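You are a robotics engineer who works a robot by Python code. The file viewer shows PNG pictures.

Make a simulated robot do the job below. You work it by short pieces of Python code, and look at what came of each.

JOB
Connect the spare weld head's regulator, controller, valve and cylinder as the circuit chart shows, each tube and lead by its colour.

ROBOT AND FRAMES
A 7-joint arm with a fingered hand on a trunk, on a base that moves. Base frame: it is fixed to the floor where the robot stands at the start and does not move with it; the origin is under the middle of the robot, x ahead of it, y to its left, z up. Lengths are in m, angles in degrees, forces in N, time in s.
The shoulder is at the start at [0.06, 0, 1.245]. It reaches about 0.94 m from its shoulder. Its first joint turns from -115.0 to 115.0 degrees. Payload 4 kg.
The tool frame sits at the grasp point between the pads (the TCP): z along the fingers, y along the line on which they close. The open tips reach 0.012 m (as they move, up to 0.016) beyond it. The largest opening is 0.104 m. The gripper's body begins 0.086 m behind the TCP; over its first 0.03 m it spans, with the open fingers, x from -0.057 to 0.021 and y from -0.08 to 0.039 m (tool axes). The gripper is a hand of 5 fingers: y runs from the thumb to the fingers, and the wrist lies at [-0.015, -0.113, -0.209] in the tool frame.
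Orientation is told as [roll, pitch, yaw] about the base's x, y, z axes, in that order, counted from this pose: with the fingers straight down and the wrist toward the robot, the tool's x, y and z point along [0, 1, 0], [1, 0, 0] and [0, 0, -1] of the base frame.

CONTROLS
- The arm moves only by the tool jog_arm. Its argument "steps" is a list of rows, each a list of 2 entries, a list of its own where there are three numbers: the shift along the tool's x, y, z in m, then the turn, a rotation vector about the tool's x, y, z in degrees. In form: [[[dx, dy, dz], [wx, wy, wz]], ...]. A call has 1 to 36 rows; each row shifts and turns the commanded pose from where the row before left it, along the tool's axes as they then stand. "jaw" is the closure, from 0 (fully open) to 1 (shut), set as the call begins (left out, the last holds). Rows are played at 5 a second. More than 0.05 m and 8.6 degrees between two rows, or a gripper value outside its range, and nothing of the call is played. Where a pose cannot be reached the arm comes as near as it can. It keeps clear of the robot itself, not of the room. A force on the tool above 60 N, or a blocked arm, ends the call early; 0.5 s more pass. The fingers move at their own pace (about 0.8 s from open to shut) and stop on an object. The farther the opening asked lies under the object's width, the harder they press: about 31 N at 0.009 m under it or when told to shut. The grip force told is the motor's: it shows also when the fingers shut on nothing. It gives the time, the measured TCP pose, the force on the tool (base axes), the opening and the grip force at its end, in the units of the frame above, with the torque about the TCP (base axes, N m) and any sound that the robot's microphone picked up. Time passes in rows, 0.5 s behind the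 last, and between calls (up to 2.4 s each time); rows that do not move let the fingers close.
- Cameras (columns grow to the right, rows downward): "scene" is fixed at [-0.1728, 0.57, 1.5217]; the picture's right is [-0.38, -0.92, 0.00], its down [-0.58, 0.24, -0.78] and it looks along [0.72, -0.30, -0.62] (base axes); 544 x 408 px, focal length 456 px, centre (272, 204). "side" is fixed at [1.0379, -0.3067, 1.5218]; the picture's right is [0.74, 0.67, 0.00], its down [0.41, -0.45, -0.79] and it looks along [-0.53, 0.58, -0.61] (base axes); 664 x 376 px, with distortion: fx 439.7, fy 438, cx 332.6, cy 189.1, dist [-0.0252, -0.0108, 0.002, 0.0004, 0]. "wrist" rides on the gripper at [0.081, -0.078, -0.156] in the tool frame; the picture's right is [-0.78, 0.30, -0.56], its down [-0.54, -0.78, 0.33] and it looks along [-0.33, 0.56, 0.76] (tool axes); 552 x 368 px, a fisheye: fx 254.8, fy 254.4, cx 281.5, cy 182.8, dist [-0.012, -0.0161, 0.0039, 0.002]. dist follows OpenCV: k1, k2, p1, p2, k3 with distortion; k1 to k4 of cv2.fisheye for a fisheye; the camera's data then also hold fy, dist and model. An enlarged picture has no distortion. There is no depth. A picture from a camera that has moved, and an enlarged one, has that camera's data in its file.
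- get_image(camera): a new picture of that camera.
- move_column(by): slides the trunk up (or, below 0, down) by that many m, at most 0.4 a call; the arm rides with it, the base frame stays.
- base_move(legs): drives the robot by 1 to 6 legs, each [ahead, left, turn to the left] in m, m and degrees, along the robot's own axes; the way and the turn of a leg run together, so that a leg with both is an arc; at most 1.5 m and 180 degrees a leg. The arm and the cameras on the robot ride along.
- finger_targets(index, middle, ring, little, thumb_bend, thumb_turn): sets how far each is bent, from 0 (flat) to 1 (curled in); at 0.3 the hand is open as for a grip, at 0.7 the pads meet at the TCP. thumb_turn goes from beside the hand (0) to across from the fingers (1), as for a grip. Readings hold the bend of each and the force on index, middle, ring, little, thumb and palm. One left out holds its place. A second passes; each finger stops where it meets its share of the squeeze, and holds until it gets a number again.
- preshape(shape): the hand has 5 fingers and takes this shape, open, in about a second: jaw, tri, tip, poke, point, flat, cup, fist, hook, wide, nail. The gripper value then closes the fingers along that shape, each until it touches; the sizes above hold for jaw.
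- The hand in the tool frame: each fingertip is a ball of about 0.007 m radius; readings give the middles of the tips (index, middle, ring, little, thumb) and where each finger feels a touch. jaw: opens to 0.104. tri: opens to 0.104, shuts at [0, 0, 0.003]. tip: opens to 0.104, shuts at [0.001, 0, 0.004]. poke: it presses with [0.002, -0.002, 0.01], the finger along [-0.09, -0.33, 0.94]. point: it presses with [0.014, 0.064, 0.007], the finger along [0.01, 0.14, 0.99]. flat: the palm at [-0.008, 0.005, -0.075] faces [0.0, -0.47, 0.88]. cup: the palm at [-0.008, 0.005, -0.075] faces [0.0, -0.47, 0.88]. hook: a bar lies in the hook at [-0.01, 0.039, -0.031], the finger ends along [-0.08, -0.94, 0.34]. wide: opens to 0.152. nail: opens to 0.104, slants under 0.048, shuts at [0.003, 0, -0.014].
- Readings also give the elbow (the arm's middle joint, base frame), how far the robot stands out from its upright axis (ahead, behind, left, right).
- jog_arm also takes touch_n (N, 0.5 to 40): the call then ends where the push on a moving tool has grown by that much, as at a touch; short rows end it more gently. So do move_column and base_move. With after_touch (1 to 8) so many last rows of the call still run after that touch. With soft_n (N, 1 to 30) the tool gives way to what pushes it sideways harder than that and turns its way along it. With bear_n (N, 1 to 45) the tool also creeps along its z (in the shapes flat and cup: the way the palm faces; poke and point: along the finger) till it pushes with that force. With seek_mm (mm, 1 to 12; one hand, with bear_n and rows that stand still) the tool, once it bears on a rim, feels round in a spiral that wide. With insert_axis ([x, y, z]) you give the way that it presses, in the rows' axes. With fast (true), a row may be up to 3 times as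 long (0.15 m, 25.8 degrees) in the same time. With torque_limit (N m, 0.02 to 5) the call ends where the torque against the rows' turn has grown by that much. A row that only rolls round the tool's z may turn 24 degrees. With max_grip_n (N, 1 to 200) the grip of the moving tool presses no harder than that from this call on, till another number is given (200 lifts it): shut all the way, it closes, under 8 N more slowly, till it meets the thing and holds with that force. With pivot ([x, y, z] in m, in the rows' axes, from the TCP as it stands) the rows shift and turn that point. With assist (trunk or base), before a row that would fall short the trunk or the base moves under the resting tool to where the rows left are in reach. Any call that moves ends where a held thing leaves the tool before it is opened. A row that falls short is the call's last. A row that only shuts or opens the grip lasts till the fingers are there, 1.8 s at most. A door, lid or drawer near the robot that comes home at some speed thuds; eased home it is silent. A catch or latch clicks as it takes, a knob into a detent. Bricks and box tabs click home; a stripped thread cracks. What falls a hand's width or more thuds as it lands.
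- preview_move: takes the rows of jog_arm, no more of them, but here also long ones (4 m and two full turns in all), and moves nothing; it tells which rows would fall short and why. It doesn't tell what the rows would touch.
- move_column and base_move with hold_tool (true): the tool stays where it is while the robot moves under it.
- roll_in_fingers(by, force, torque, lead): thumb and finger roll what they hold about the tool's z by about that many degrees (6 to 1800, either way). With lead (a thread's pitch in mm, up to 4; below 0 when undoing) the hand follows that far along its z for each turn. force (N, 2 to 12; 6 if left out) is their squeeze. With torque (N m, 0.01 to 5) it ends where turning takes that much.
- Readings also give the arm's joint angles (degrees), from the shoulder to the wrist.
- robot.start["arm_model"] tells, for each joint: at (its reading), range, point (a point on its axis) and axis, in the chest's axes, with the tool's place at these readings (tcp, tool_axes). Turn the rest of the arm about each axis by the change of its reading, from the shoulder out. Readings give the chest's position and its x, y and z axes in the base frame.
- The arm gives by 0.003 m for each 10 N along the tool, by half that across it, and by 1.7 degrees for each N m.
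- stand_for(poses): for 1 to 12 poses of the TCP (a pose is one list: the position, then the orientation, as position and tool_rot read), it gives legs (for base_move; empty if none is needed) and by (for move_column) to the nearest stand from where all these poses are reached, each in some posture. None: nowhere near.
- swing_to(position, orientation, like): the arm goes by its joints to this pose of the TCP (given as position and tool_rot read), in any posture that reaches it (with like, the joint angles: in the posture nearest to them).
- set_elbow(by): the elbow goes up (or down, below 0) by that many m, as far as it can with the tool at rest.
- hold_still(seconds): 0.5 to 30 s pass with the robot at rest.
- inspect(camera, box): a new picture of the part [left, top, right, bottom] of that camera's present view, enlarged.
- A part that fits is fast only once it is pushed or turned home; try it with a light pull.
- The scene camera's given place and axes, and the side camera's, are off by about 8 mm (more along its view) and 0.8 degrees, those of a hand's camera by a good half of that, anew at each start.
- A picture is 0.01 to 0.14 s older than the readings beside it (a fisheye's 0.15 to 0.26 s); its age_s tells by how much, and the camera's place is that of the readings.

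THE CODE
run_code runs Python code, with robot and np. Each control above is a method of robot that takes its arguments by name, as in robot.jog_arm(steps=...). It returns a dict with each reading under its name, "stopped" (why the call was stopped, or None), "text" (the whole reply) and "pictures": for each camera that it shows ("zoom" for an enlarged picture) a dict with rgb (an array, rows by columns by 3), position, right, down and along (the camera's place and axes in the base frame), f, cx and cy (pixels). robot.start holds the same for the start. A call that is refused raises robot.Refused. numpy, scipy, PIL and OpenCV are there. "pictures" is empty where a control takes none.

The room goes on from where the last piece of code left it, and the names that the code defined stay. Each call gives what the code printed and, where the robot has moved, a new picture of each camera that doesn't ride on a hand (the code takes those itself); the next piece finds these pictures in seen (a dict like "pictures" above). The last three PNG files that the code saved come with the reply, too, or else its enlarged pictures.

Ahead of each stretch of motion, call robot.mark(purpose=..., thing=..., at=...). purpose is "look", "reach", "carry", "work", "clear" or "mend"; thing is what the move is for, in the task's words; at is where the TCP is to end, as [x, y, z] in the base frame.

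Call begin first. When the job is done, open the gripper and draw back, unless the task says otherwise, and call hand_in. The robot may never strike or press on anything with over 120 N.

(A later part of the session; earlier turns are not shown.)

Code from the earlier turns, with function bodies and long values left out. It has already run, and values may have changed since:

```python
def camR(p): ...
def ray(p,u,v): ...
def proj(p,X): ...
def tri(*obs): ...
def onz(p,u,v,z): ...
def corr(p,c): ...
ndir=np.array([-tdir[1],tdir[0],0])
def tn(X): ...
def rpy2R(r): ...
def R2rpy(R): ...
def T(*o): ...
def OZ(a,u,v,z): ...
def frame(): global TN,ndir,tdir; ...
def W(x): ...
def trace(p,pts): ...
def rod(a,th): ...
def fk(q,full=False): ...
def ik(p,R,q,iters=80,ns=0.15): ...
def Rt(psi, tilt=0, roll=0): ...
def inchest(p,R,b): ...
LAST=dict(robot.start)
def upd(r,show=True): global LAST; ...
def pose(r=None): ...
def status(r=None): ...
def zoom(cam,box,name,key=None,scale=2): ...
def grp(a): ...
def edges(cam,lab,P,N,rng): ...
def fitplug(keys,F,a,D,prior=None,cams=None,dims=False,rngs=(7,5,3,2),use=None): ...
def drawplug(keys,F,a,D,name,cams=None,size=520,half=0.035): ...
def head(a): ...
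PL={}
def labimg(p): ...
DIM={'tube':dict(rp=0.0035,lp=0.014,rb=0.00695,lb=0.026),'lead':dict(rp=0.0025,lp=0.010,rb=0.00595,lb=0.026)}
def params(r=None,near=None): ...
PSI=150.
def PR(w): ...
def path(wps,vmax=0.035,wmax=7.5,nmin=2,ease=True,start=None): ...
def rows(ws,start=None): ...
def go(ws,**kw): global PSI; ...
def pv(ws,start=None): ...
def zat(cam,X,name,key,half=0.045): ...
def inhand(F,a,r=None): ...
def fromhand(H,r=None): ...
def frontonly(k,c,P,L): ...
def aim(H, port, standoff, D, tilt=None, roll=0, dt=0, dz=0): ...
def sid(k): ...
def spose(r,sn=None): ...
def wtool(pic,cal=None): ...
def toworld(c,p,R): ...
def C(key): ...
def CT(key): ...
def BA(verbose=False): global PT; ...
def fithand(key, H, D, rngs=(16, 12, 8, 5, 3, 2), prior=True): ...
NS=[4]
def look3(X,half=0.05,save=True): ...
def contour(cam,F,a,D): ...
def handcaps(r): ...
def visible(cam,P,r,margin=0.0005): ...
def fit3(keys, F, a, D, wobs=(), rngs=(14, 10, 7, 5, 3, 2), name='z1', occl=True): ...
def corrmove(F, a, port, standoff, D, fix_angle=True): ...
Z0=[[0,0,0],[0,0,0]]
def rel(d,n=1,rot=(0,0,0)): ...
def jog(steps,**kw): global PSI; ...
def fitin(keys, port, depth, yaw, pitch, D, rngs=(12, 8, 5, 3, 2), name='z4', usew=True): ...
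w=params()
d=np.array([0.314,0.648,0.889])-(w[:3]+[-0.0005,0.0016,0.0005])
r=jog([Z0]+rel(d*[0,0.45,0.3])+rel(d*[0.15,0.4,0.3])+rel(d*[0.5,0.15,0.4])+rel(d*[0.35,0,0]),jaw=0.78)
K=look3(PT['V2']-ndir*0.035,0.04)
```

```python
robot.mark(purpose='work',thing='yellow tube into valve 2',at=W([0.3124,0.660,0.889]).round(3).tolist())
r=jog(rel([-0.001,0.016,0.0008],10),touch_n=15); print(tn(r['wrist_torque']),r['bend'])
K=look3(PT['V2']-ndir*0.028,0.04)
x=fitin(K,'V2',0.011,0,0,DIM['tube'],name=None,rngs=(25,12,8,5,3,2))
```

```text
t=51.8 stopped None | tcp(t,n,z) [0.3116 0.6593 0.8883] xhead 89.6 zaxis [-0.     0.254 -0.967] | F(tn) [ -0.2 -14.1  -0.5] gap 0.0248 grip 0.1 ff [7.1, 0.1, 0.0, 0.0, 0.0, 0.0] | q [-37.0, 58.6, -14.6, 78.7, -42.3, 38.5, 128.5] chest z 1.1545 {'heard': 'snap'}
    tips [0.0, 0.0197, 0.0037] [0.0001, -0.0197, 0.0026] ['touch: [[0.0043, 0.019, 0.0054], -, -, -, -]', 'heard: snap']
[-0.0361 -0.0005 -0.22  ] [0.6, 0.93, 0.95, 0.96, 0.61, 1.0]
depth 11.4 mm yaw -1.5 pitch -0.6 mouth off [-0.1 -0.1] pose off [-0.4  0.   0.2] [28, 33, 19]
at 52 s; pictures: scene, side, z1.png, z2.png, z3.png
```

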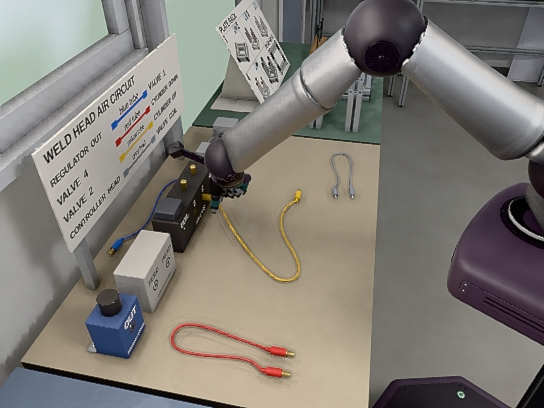

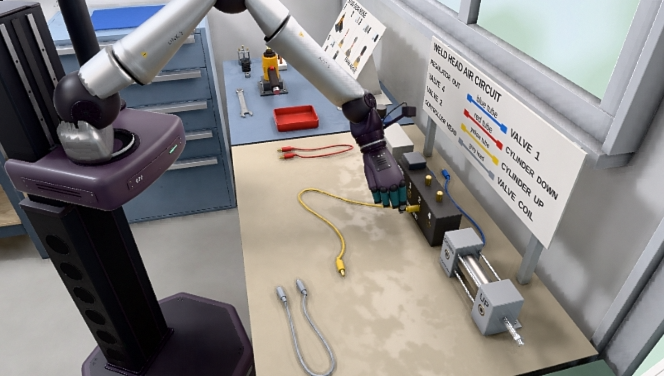

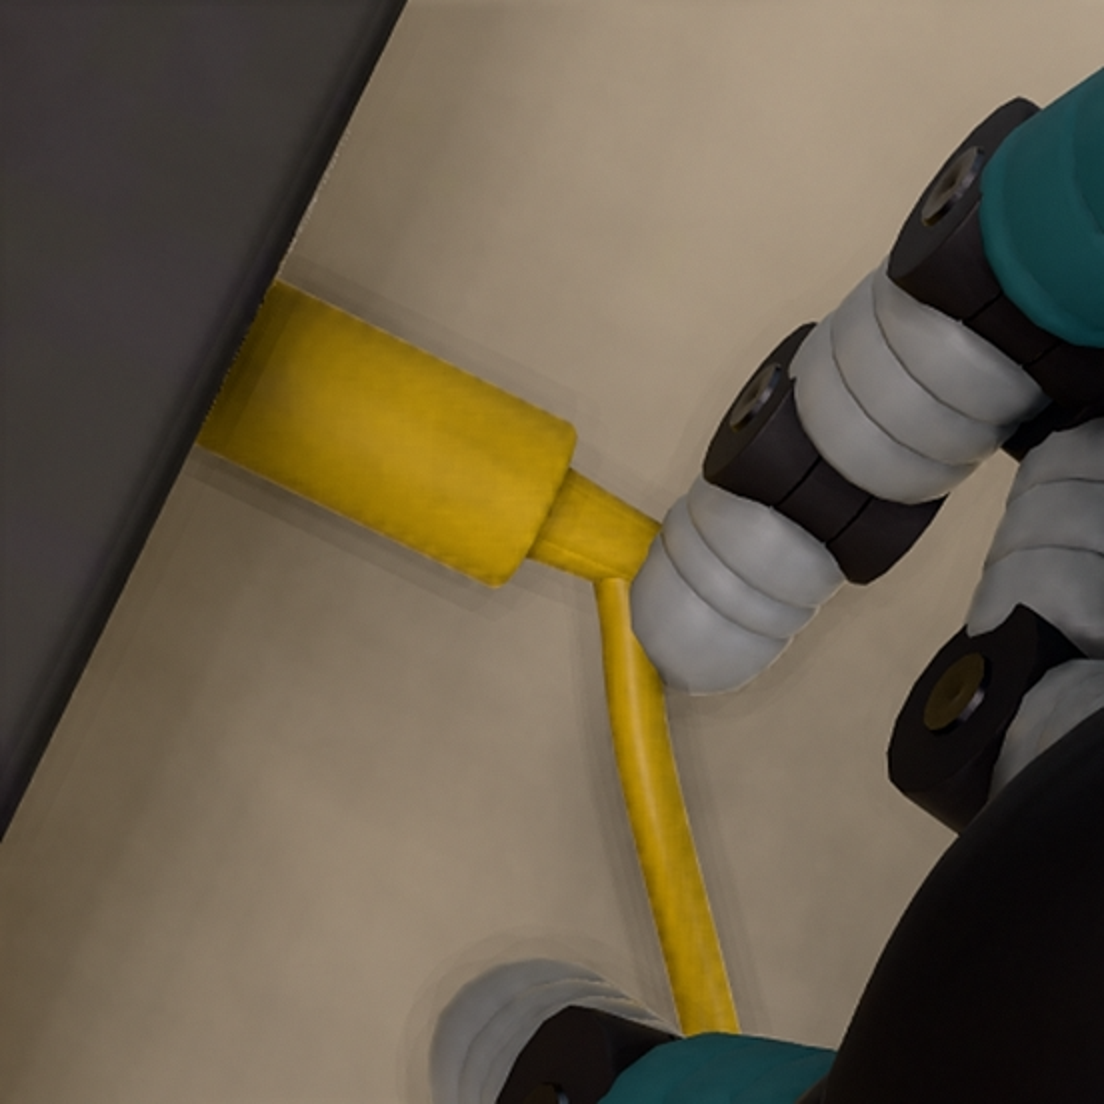

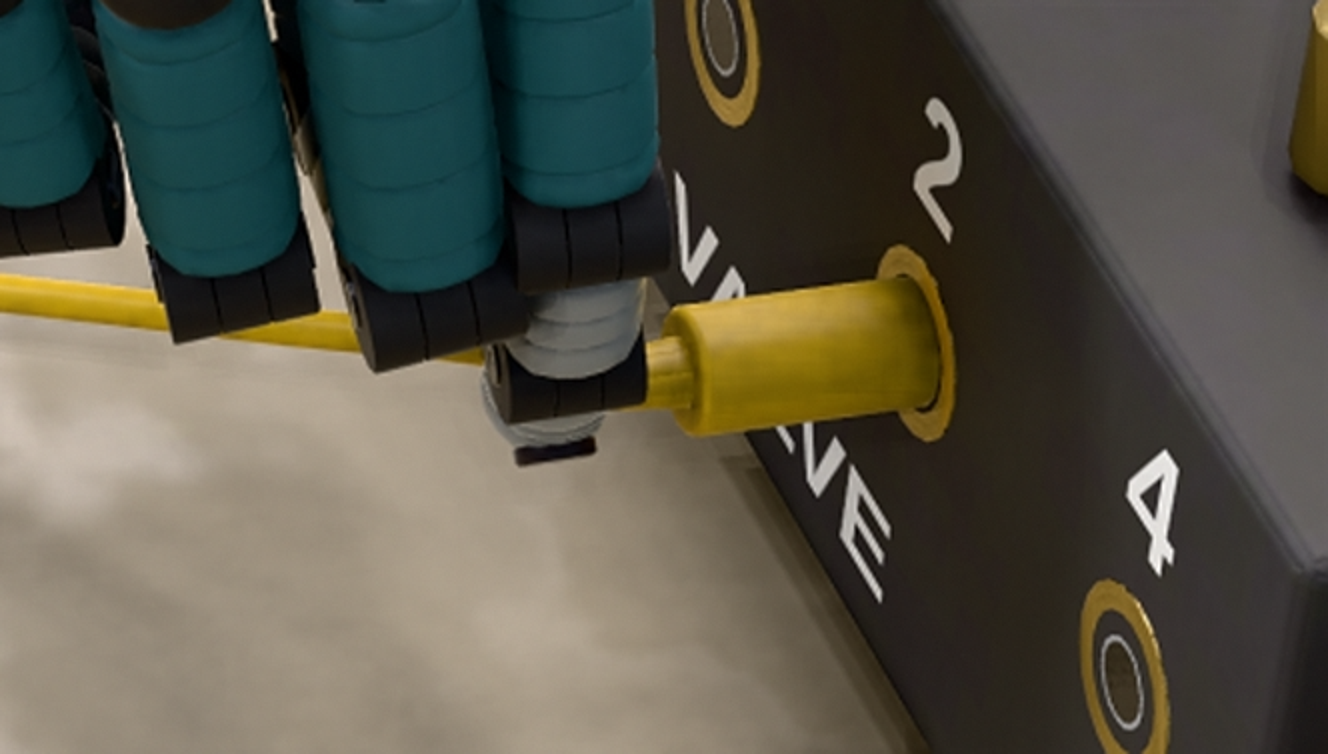

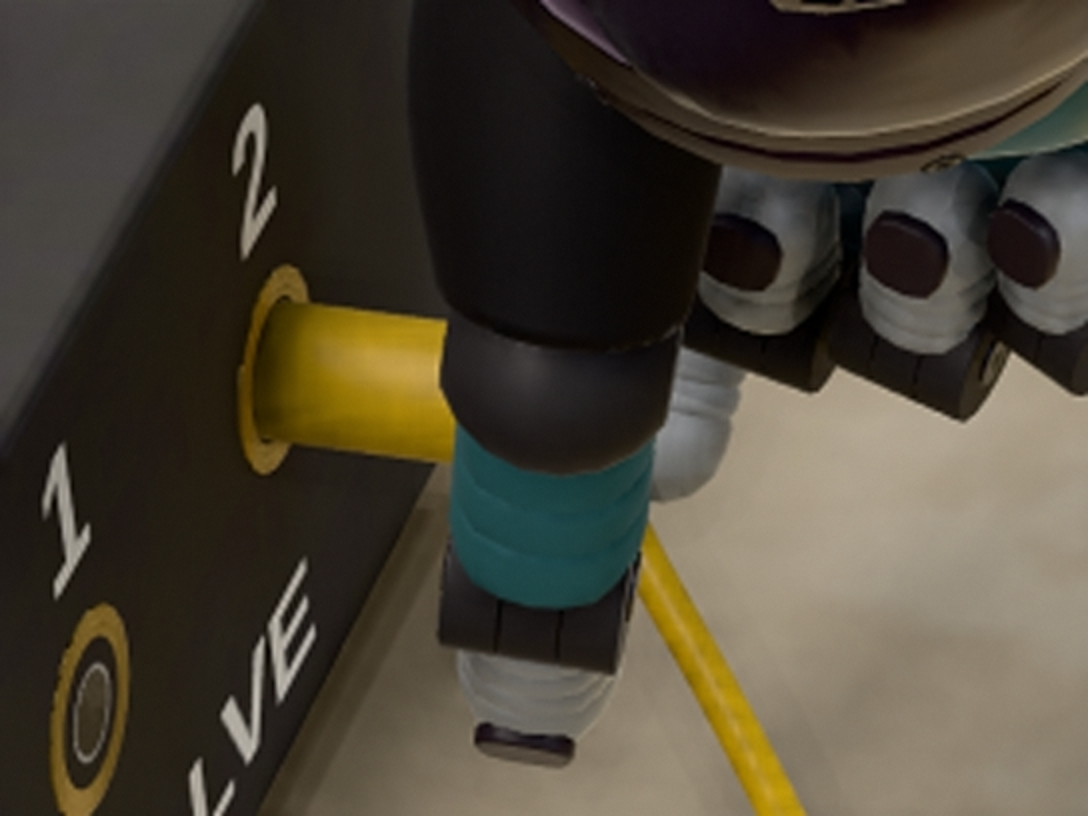

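```python
robot.mark(purpose='work',thing='yellow plug in valve 2: light pull',at=W([0.333,0.680,0.8885]).round(3).tolist())
r=jog(rel([0.003,-0.009,0])+rel([0.010,-0.002,0])+rel([0.007,0.004,-0.0005])+rel([0.0015,0.011,-0.0005])+rel([0,0.010,0]))
r=jog([Z0]*2,jaw=1.0)
r=jog(rel([0,-0.005,0],3)+[Z0]*2,touch_n=8); print(tn(r['wrist_torque']))
K=look3(PT['V2']-ndir*0.02,0.04)
```

```text
t=53.3 stopped None | tcp(t,n,z) [0.3329 0.6785 0.89  ] xhead 90.2 zaxis [-0.004  0.26  -0.965] | F(tn) [-0.4 -0.6  0.7] gap 0.0233 grip 0.1 ff [0.0, 0.1, 0.0, 0.0, 0.0, 0.0] | q [-34.1, 60.4, -14.1, 74.4, -41.6, 38.2, 125.0] chest z 1.153 {}
    tips [0.001, 0.0197, 0.004] [0.0001, -0.0197, 0.0026] []
t=54.9 stopped None | tcp(t,n,z) [0.3325 0.6783 0.8895] xhead 90.2 zaxis [-0.004  0.26  -0.965] | F(tn) [-0.5 -0.3 -0.6] gap 0.0076 grip 31.0 ff [28.6, 0.0, 0.1, 0.0, 28.7, 0.0] | q [-34.2, 60.4, -14.2, 74.4, -41.6, 38.1, 125.1] chest z 1.153 {}
    tips [0.0006, 0.0112, 0.004] [-0.0001, -0.0107, 0.0017] ['mean force: [0.01, 0.12, 0.23]', 'touch: [[0.001, 0.0067, 0.0027], -, -, -, [0.0002, -0.0069, 0.0026]]']
t=56.0 stopped None | tcp(t,n,z) [0.3313 0.6786 0.8889] xhead 90.4 zaxis [-0.005  0.266 -0.964] | F(tn) [ 2.7  6.3 -0.3] gap 0.0074 grip 31.5 ff [29.9, 0.1, 0.0, 0.0, 28.2, 0.0] | q [-34.5, 60.0, -14.5, 75.3, -41.8, 37.4, 125.7] chest z 1.1532 {}
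    tips [0.0006, 0.0112, 0.004] [0.0015, -0.0115, 0.0033] ['mean force: [5.17, 4.88, -0.12]', 'touch: [[0.0015, 0.0076, 0.0031], -, -, -, [0.0013, -0.0066, 0.0025]]']
[-0.0082 -0.0057 -0.01  ]
at 56 s; pictures: scene, side, z1.png, z2.png, z3.png
```

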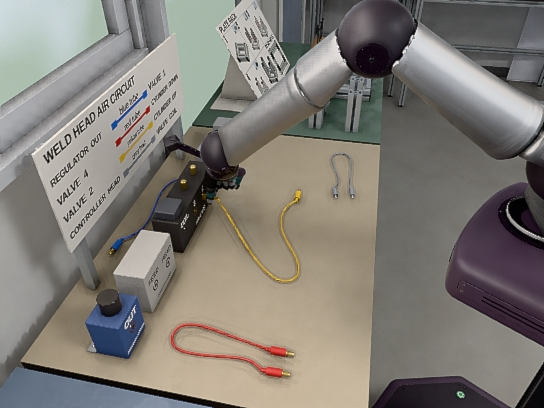

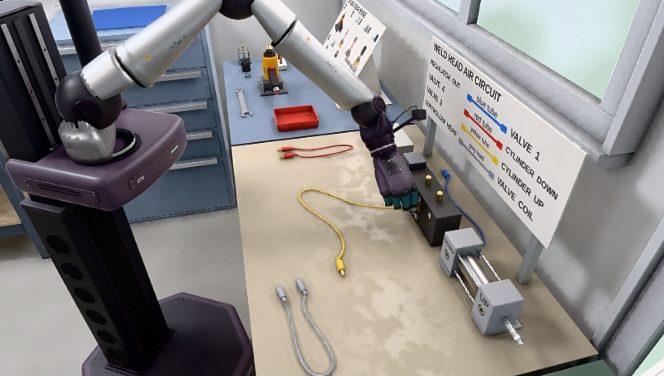

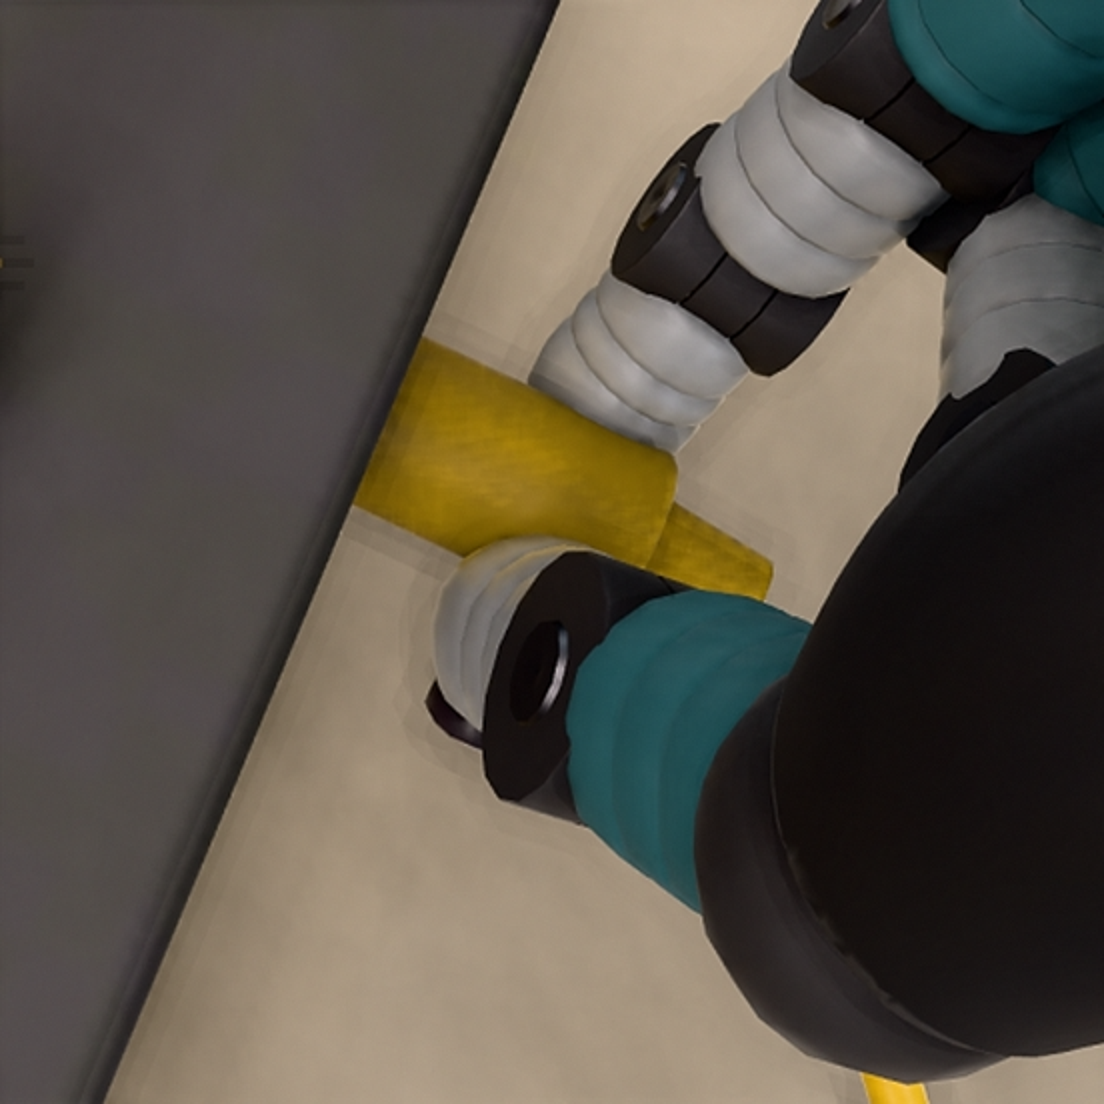

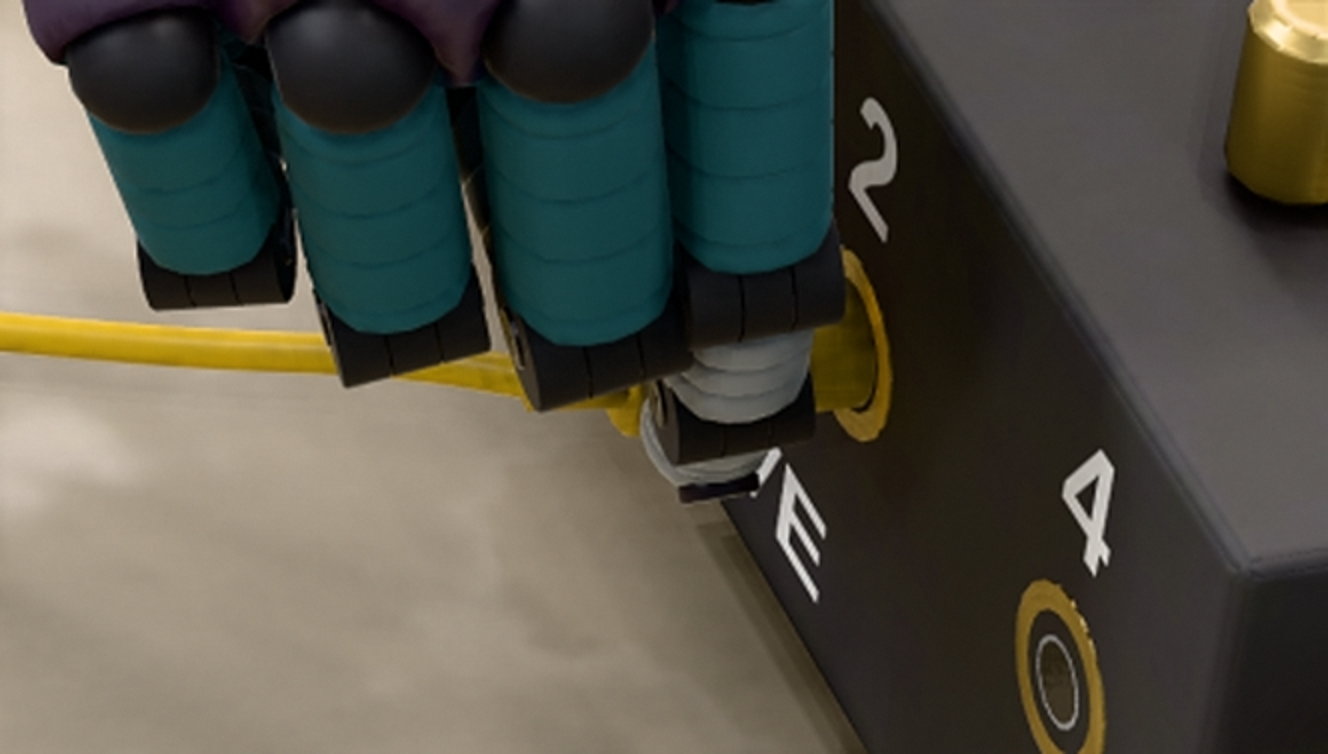

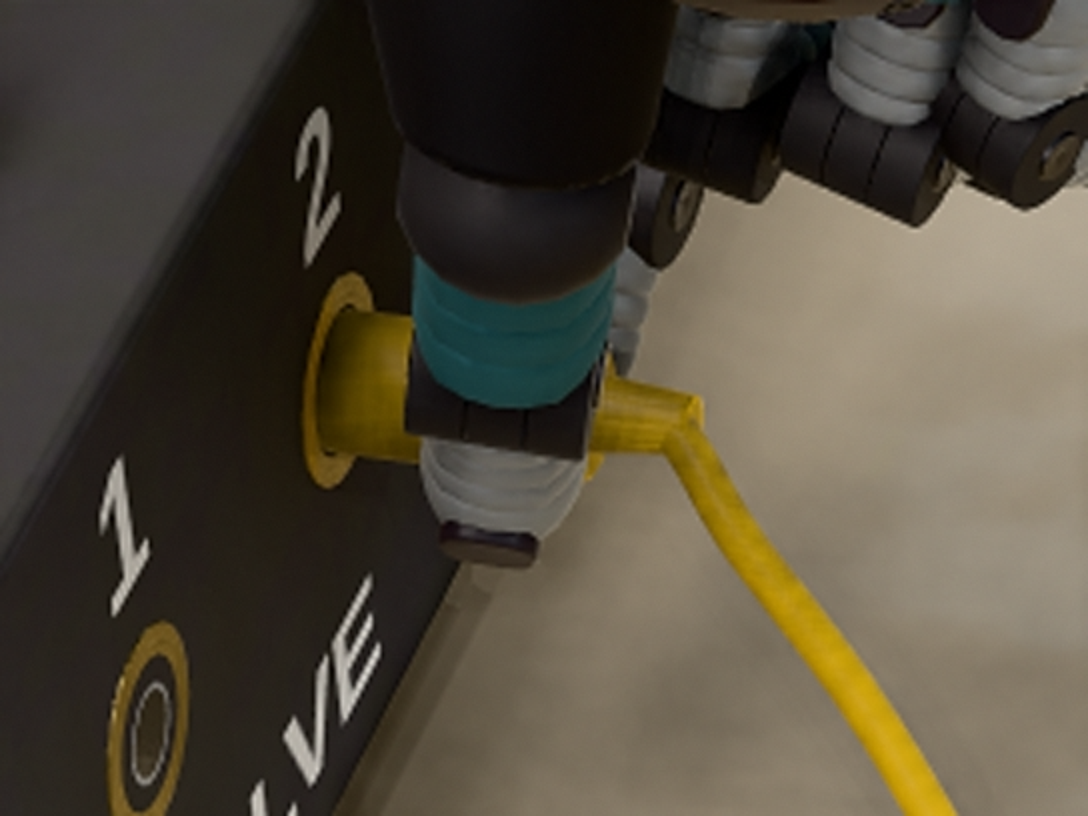

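```python
def findplug(F,a,D,name='z1',half=0.045,rngs=(20,12,8,5,3,2),wrist=False):
    # a plug lying on the bench, from the fixed cameras (and the wrist one if asked)
    NS[0]+=1; n=NS[0]; keys=[]
    for cam,c in (('wrist','w'),('side','d'),('scene','s')):
        if cam=='wrist' and not wrist: continue
        zat(cam,F-a*0.008,None,'%s%d_f'%(c,n),half); keys.append('%s%d_f'%(c,n))
    zb=ZB+D['rb']
    F,a,_,m=fitplug(keys,F,a,D,rngs=rngs,prior=lambda F,a:[(F[2]-zb)/0.0003,a[2]/0.005],use=lambda k,c,P,L:visible(c,P,LAST))
    print('plug F',tn(F),head(a),'res',round(m,2)); 
    if name: drawplug(keys,F,a,D,name,size=500,half=0.04)
    return F,a
ZB=0.8408
F,a=findplug(*PL['yB'],DIM['tube']); PL['yB']=(F,a)
G=tn(F-a*0.0175); psi=head(a)[0]; w=params()
ws=path([w+[0.002,-0.008,0.035,-3,0,0],[0.40,0.56,0.935,35,11,0],[G[0],G[1],0.885,psi,10,0]],vmax=0.03)
pv(np.r_[ws,[[G[0],G[1],0.85,psi,10,0]]])
```

```text
plug F [0.4421 0.4939 0.8471] (-0.5, -0.0) res 0.22
16 rows: every row is in reach
fingertips at the last pose, as now bent (base frame): [[0.623, 0.152, 0.847], [0.614, 0.175, 0.908], [0.601, 0.187, 0.912], [0.591, 0.196, 0.914], [0.635, 0.17, 0.848]]
at 56 s; pictures: scene, side, z1.png
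```

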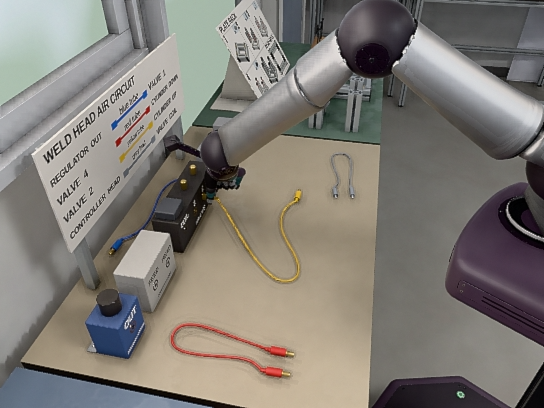

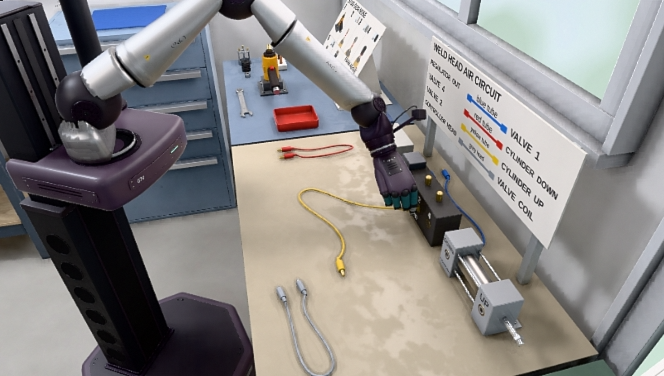

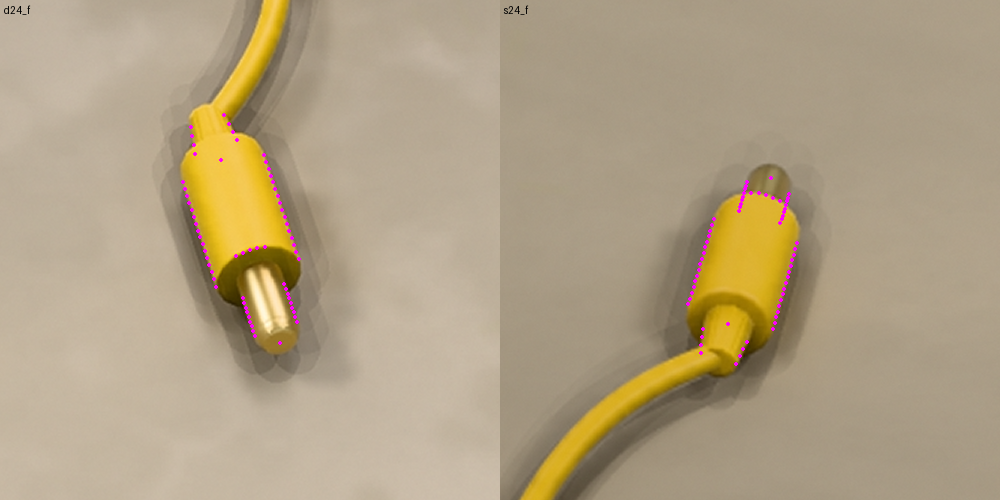

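```python
ZB=0.840
def leave(wps,jaw,pull=0.004,vmax=0.03):
    # let go after the light pull and travel on through wps
    w=params(); w0=w-[0,pull,0,0,0,0]
    ws=np.r_[[w],path([w+[0.001,-0.007,0.033,-2,0,0]]+wps,vmax=vmax,start=w)]
    return ws,w0
def go(ws,start=None,**kw):
    global PSI
    rs=rows(ws,start); assert len(rs)<=36,len(rs)
    r=upd(robot.jog_arm(steps=rs,**kw),False); PSI=ws[-1][3] if r['stopped'] is None else PSI
    status(); pr=params(); PSI=pr[3]; print('    err mm/deg',((pr-ws[-1])*[1e3,1e3,1e3,1,1,1]).round(1),'tips',r['fingertips'][0],r['fingertips'][4],r.get('touch',''))
    return r
ws,w0=leave([[0.40,0.56,0.935,35,11,0],[G[0],G[1],0.880,psi,10,0]],0.74)
robot.mark(purpose='reach',thing='yellow tube, second plug',at=W([G[0],G[1],0.851]).round(3).tolist())
r=go(ws,start=w0,jaw=0.74)
F,a=findplug(F,a,DIM['tube'],wrist=True,rngs=(12,8,5,3,2))
zat('side',PT['V2']-ndir*0.02,'z2',None,0.05)
```

```text
t=59.9 stopped None | tcp(t,n,z) [0.4252 0.4937 0.8818] xhead -0.7 zaxis [ 0.177 -0.002 -0.984] | F(tn) [ 0.1 -0.5 -1.1] gap 0.0288 grip 0.1 ff [0.0, 0.1, 0.0, 0.0, 0.1, 0.0] | q [-19.9, 65.2, -17.7, 65.5, -4.9, 82.8, 163.7] chest z 1.1537 {}
    err mm/deg [ 0.6 -0.4  1.8 -0.2  0.2  0. ] tips [-0.0001, 0.0189, 0.0038] [-0.0002, -0.0208, 0.0032] 
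plug F [0.4443 0.4934 0.8493] (-0.9, 1.2) res 0.32
at 60 s; pictures: scene, side, z1.png, z2.png
```

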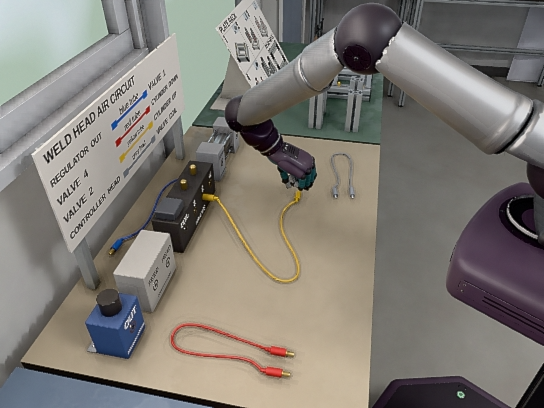

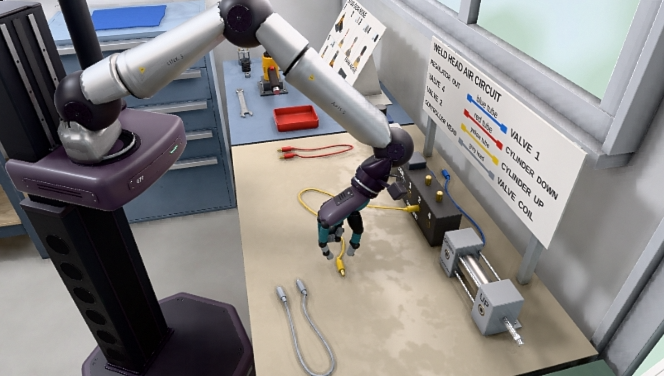

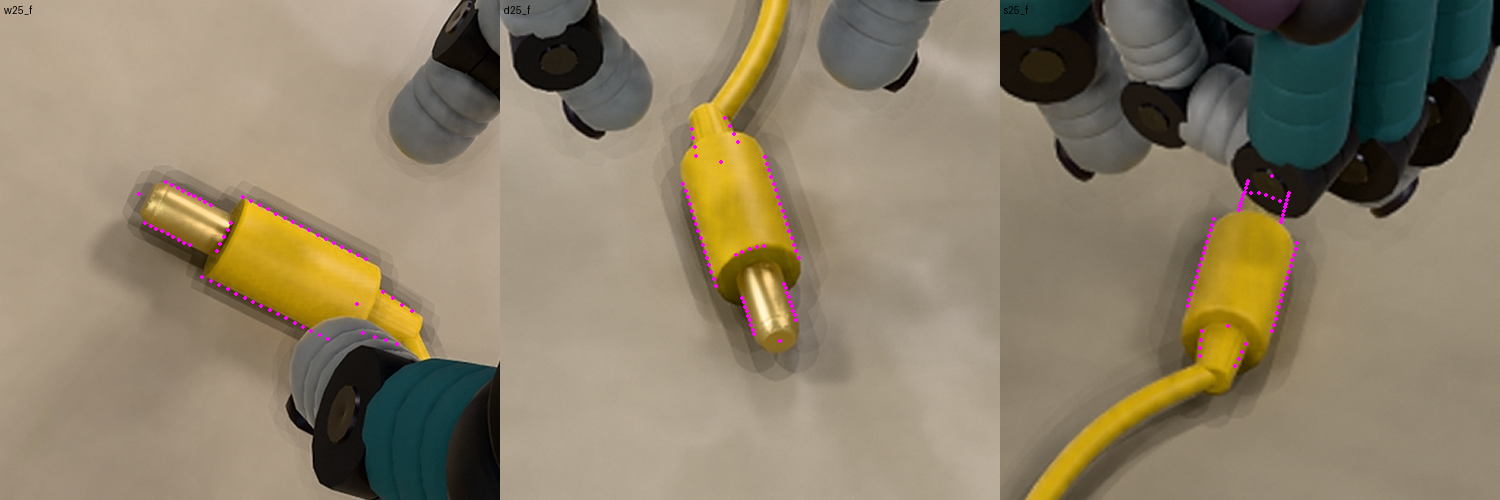

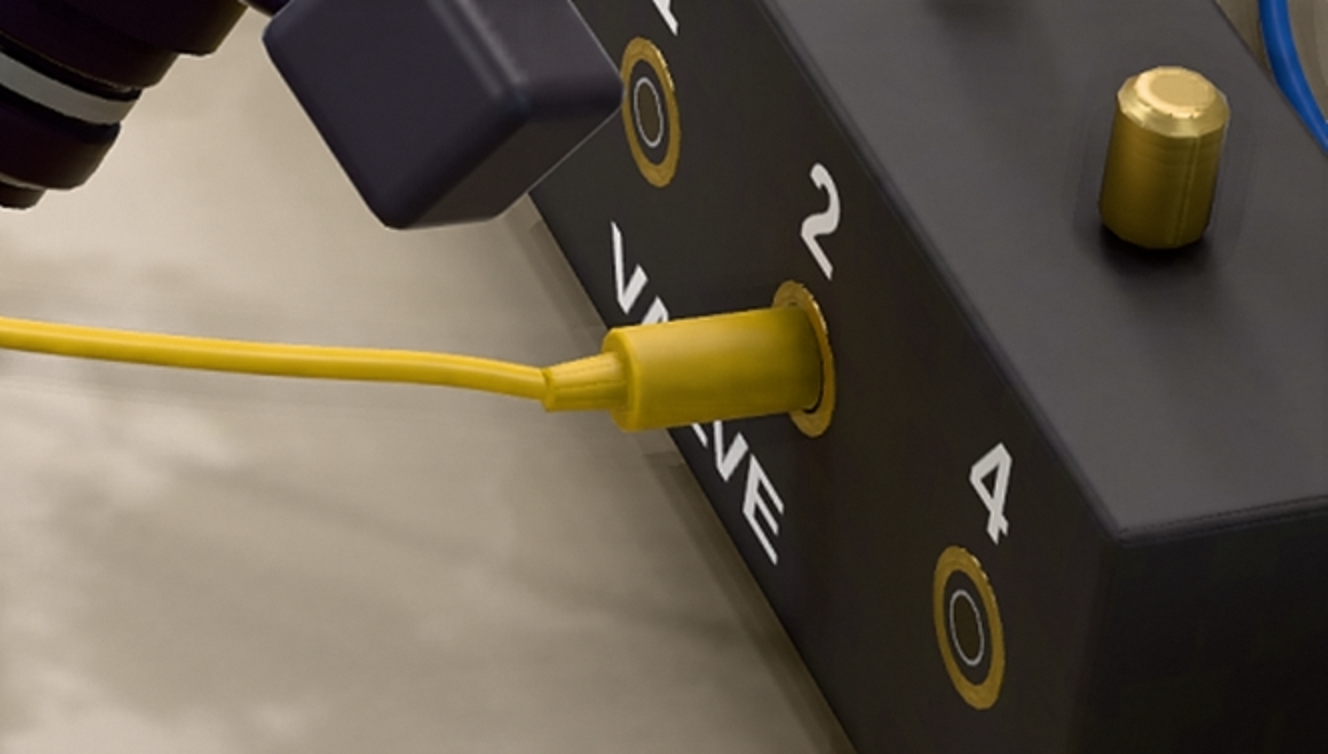

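```python
F,a=PL['yB']
def descend(G,dz_end=0.8495,trust=0.6):
    w=params(); d=np.array([G[0],G[1],dz_end])-w[:3]; d[:2]*=trust
    return jog(rel(d*[0.6,0.6,0.3])+rel(d*[0.4,0.4,0.35])+rel(d*[0,0,0.2])+rel(d*[0,0,0.1])+rel(d*[0,0,0.05]))
r=descend(G,0.8498)
r=jog([Z0]*2,jaw=1.0,max_grip_n=14)
p,R=pose(); K=look3(p+a*0.005,0.04)
F,a,H=fit3(K,F,a,DIM['tube'],name='z4',rngs=(12,8,5,3,2))
```

```text
t=61.1 stopped None | tcp(t,n,z) [0.4242 0.4934 0.8513] xhead -0.7 zaxis [ 0.177 -0.004 -0.984] | F(tn) [-1.5 -0.5  6.1] gap 0.0287 grip 0.1 ff [0.7, 0.0, 0.1, 0.1, 5.0, 0.0] | q [-19.7, 68.7, -17.5, 64.1, -4.3, 80.8, 164.4] chest z 1.1538 {}
    tips [-0.0001, 0.0189, 0.0038] [0.0003, -0.0204, 0.0012] ['touch: [[-0.005, 0.0215, 0.0108], -, -, -, [-0.0047, -0.0222, 0.0109]]']
t=62.1 stopped None | tcp(t,n,z) [0.4248 0.4952 0.8519] xhead -0.5 zaxis [ 0.177  0.002 -0.984] | F(tn) [0.3 3.  8.2] gap 0.0101 grip 0.0 ff [0.3, 0.0, 0.0, 0.0, 8.1, 0.0] | q [-19.7, 68.6, -17.4, 64.0, -4.2, 80.7, 164.4] chest z 1.1537 {}
    tips [0.0011, 0.01, 0.0034] [0.0001, -0.0182, 0.0026] ['mean force: [0.66, 1.16, 7.02]', 'touch: [[0.0016, 0.0024, 0.0055], -, -, -, [-0.0051, -0.0189, 0.0114]]']
F [0.4452 0.4934 0.8475] tip [0.4592 0.4935 0.8484] head/pitch (0.4, 3.7) | pose offset mm [ 2.  -1.7  0.3] | H [ 0.0173 -0.      0.0079] [ 0.9934 -0.0151  0.1139] grip at 0.0171 off [ 0.0003 -0.0043 -0.003 ] [52, 14, 9]
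at 62 s; pictures: scene, side, z2.png, z3.png, z4.png
```

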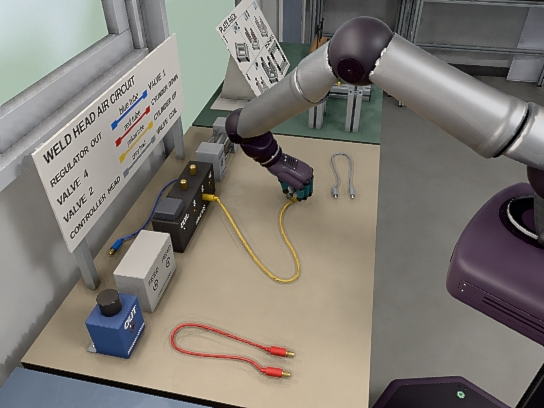

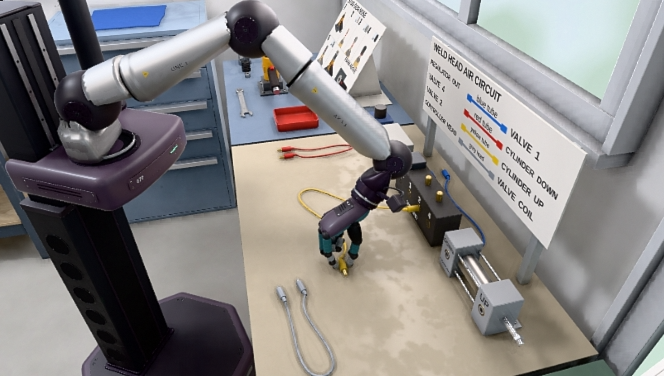

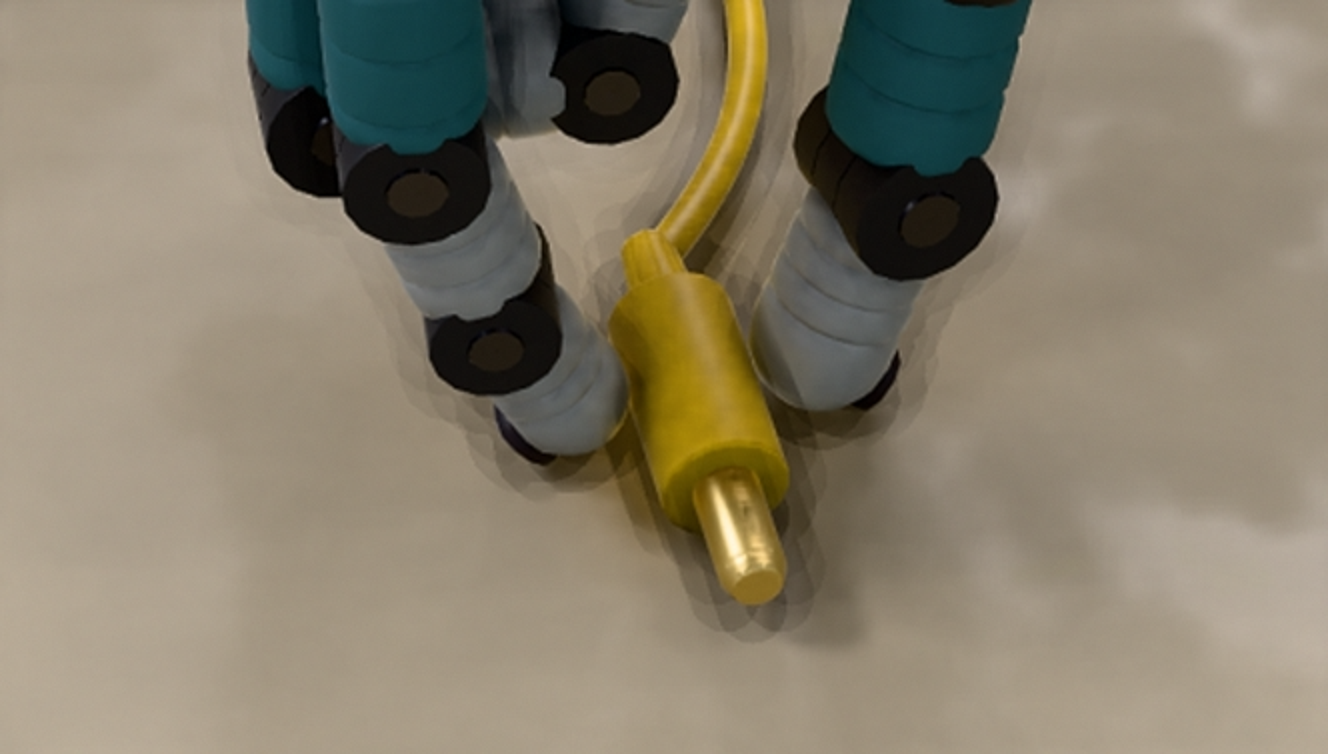

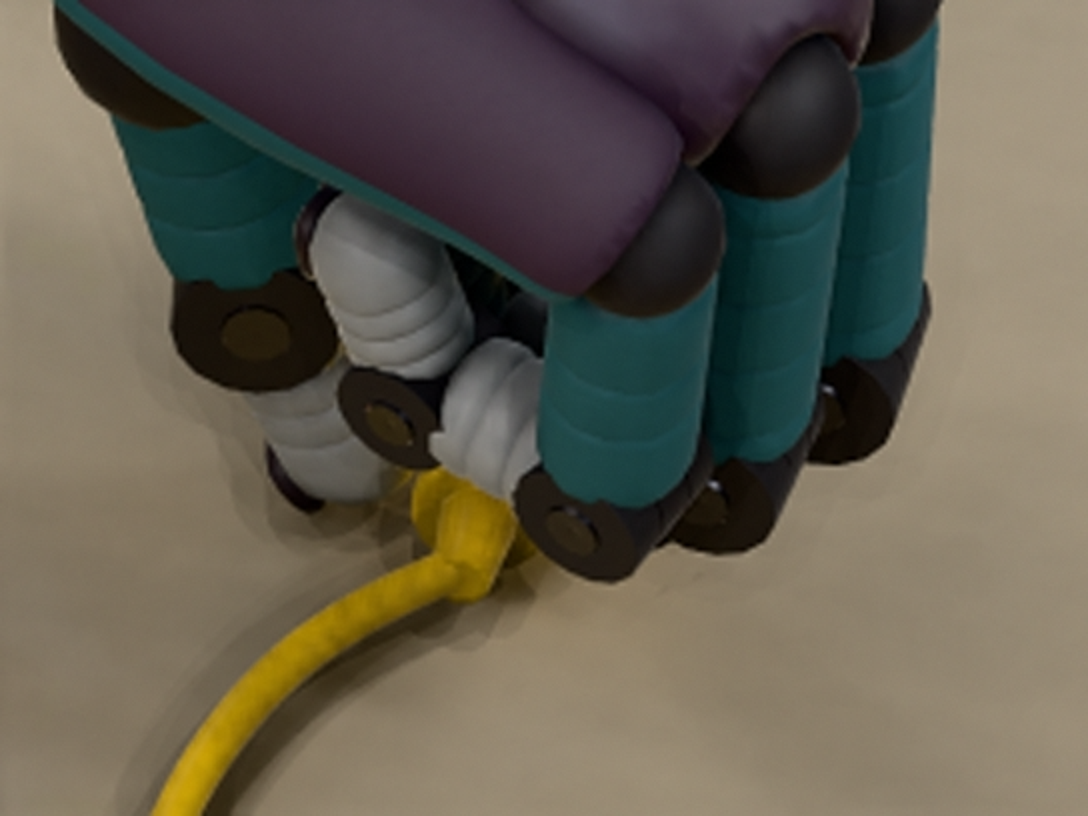

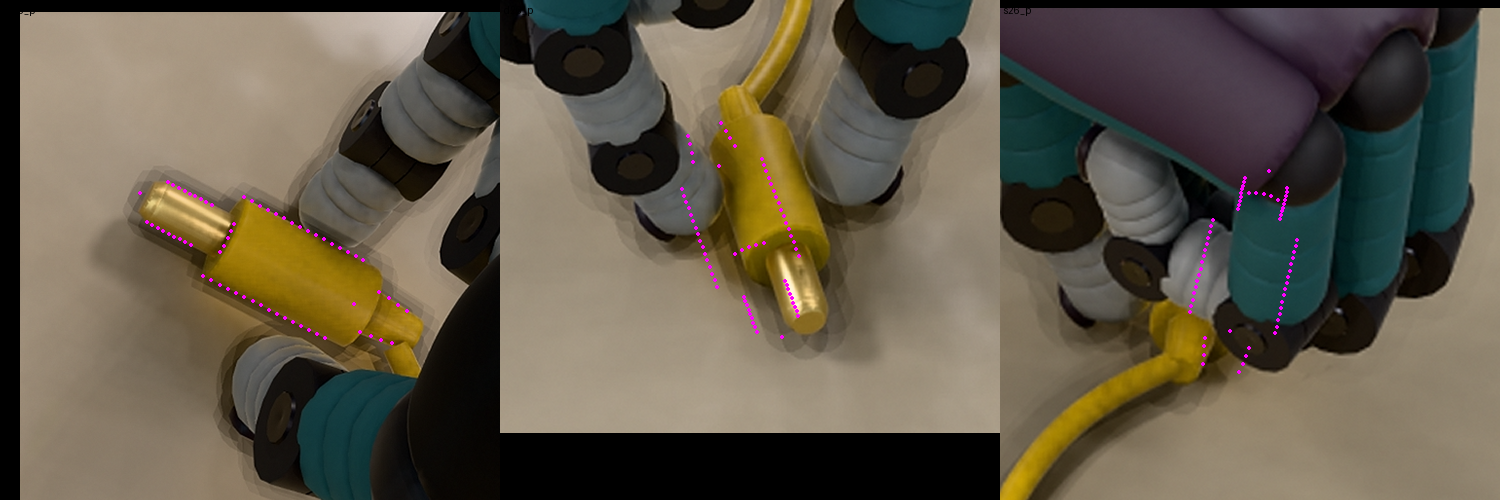

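```python
r=jog(rel([0,0,0.002])+[Z0]*3,jaw=1.0,max_grip_n=14)
p,R=pose(); K=look3(p+a*0.005,0.04)
```

```text
t=63.5 stopped None | tcp(t,n,z) [0.4239 0.4955 0.8523] xhead -0.7 zaxis [ 0.177 -0.008 -0.984] | F(tn) [-0.7 -1.3  2.1] gap 0.0071 grip 6.4 ff [6.5, 0.0, 0.1, 0.1, 7.5, 0.0] | q [-19.7, 68.7, -17.5, 64.1, -4.2, 81.0, 164.3] chest z 1.1537 {}
    tips [0.0013, 0.0075, 0.0039] [0.0006, -0.0148, 0.0033] ['mean force: [0.09, 0.5, 1.8]', 'touch: [[0.001, 0.0035, 0.0052], -, -, -, [0.0002, -0.0109, 0.0044]]']
at 64 s; pictures: scene, side, z1.png, z2.png, z3.png
```

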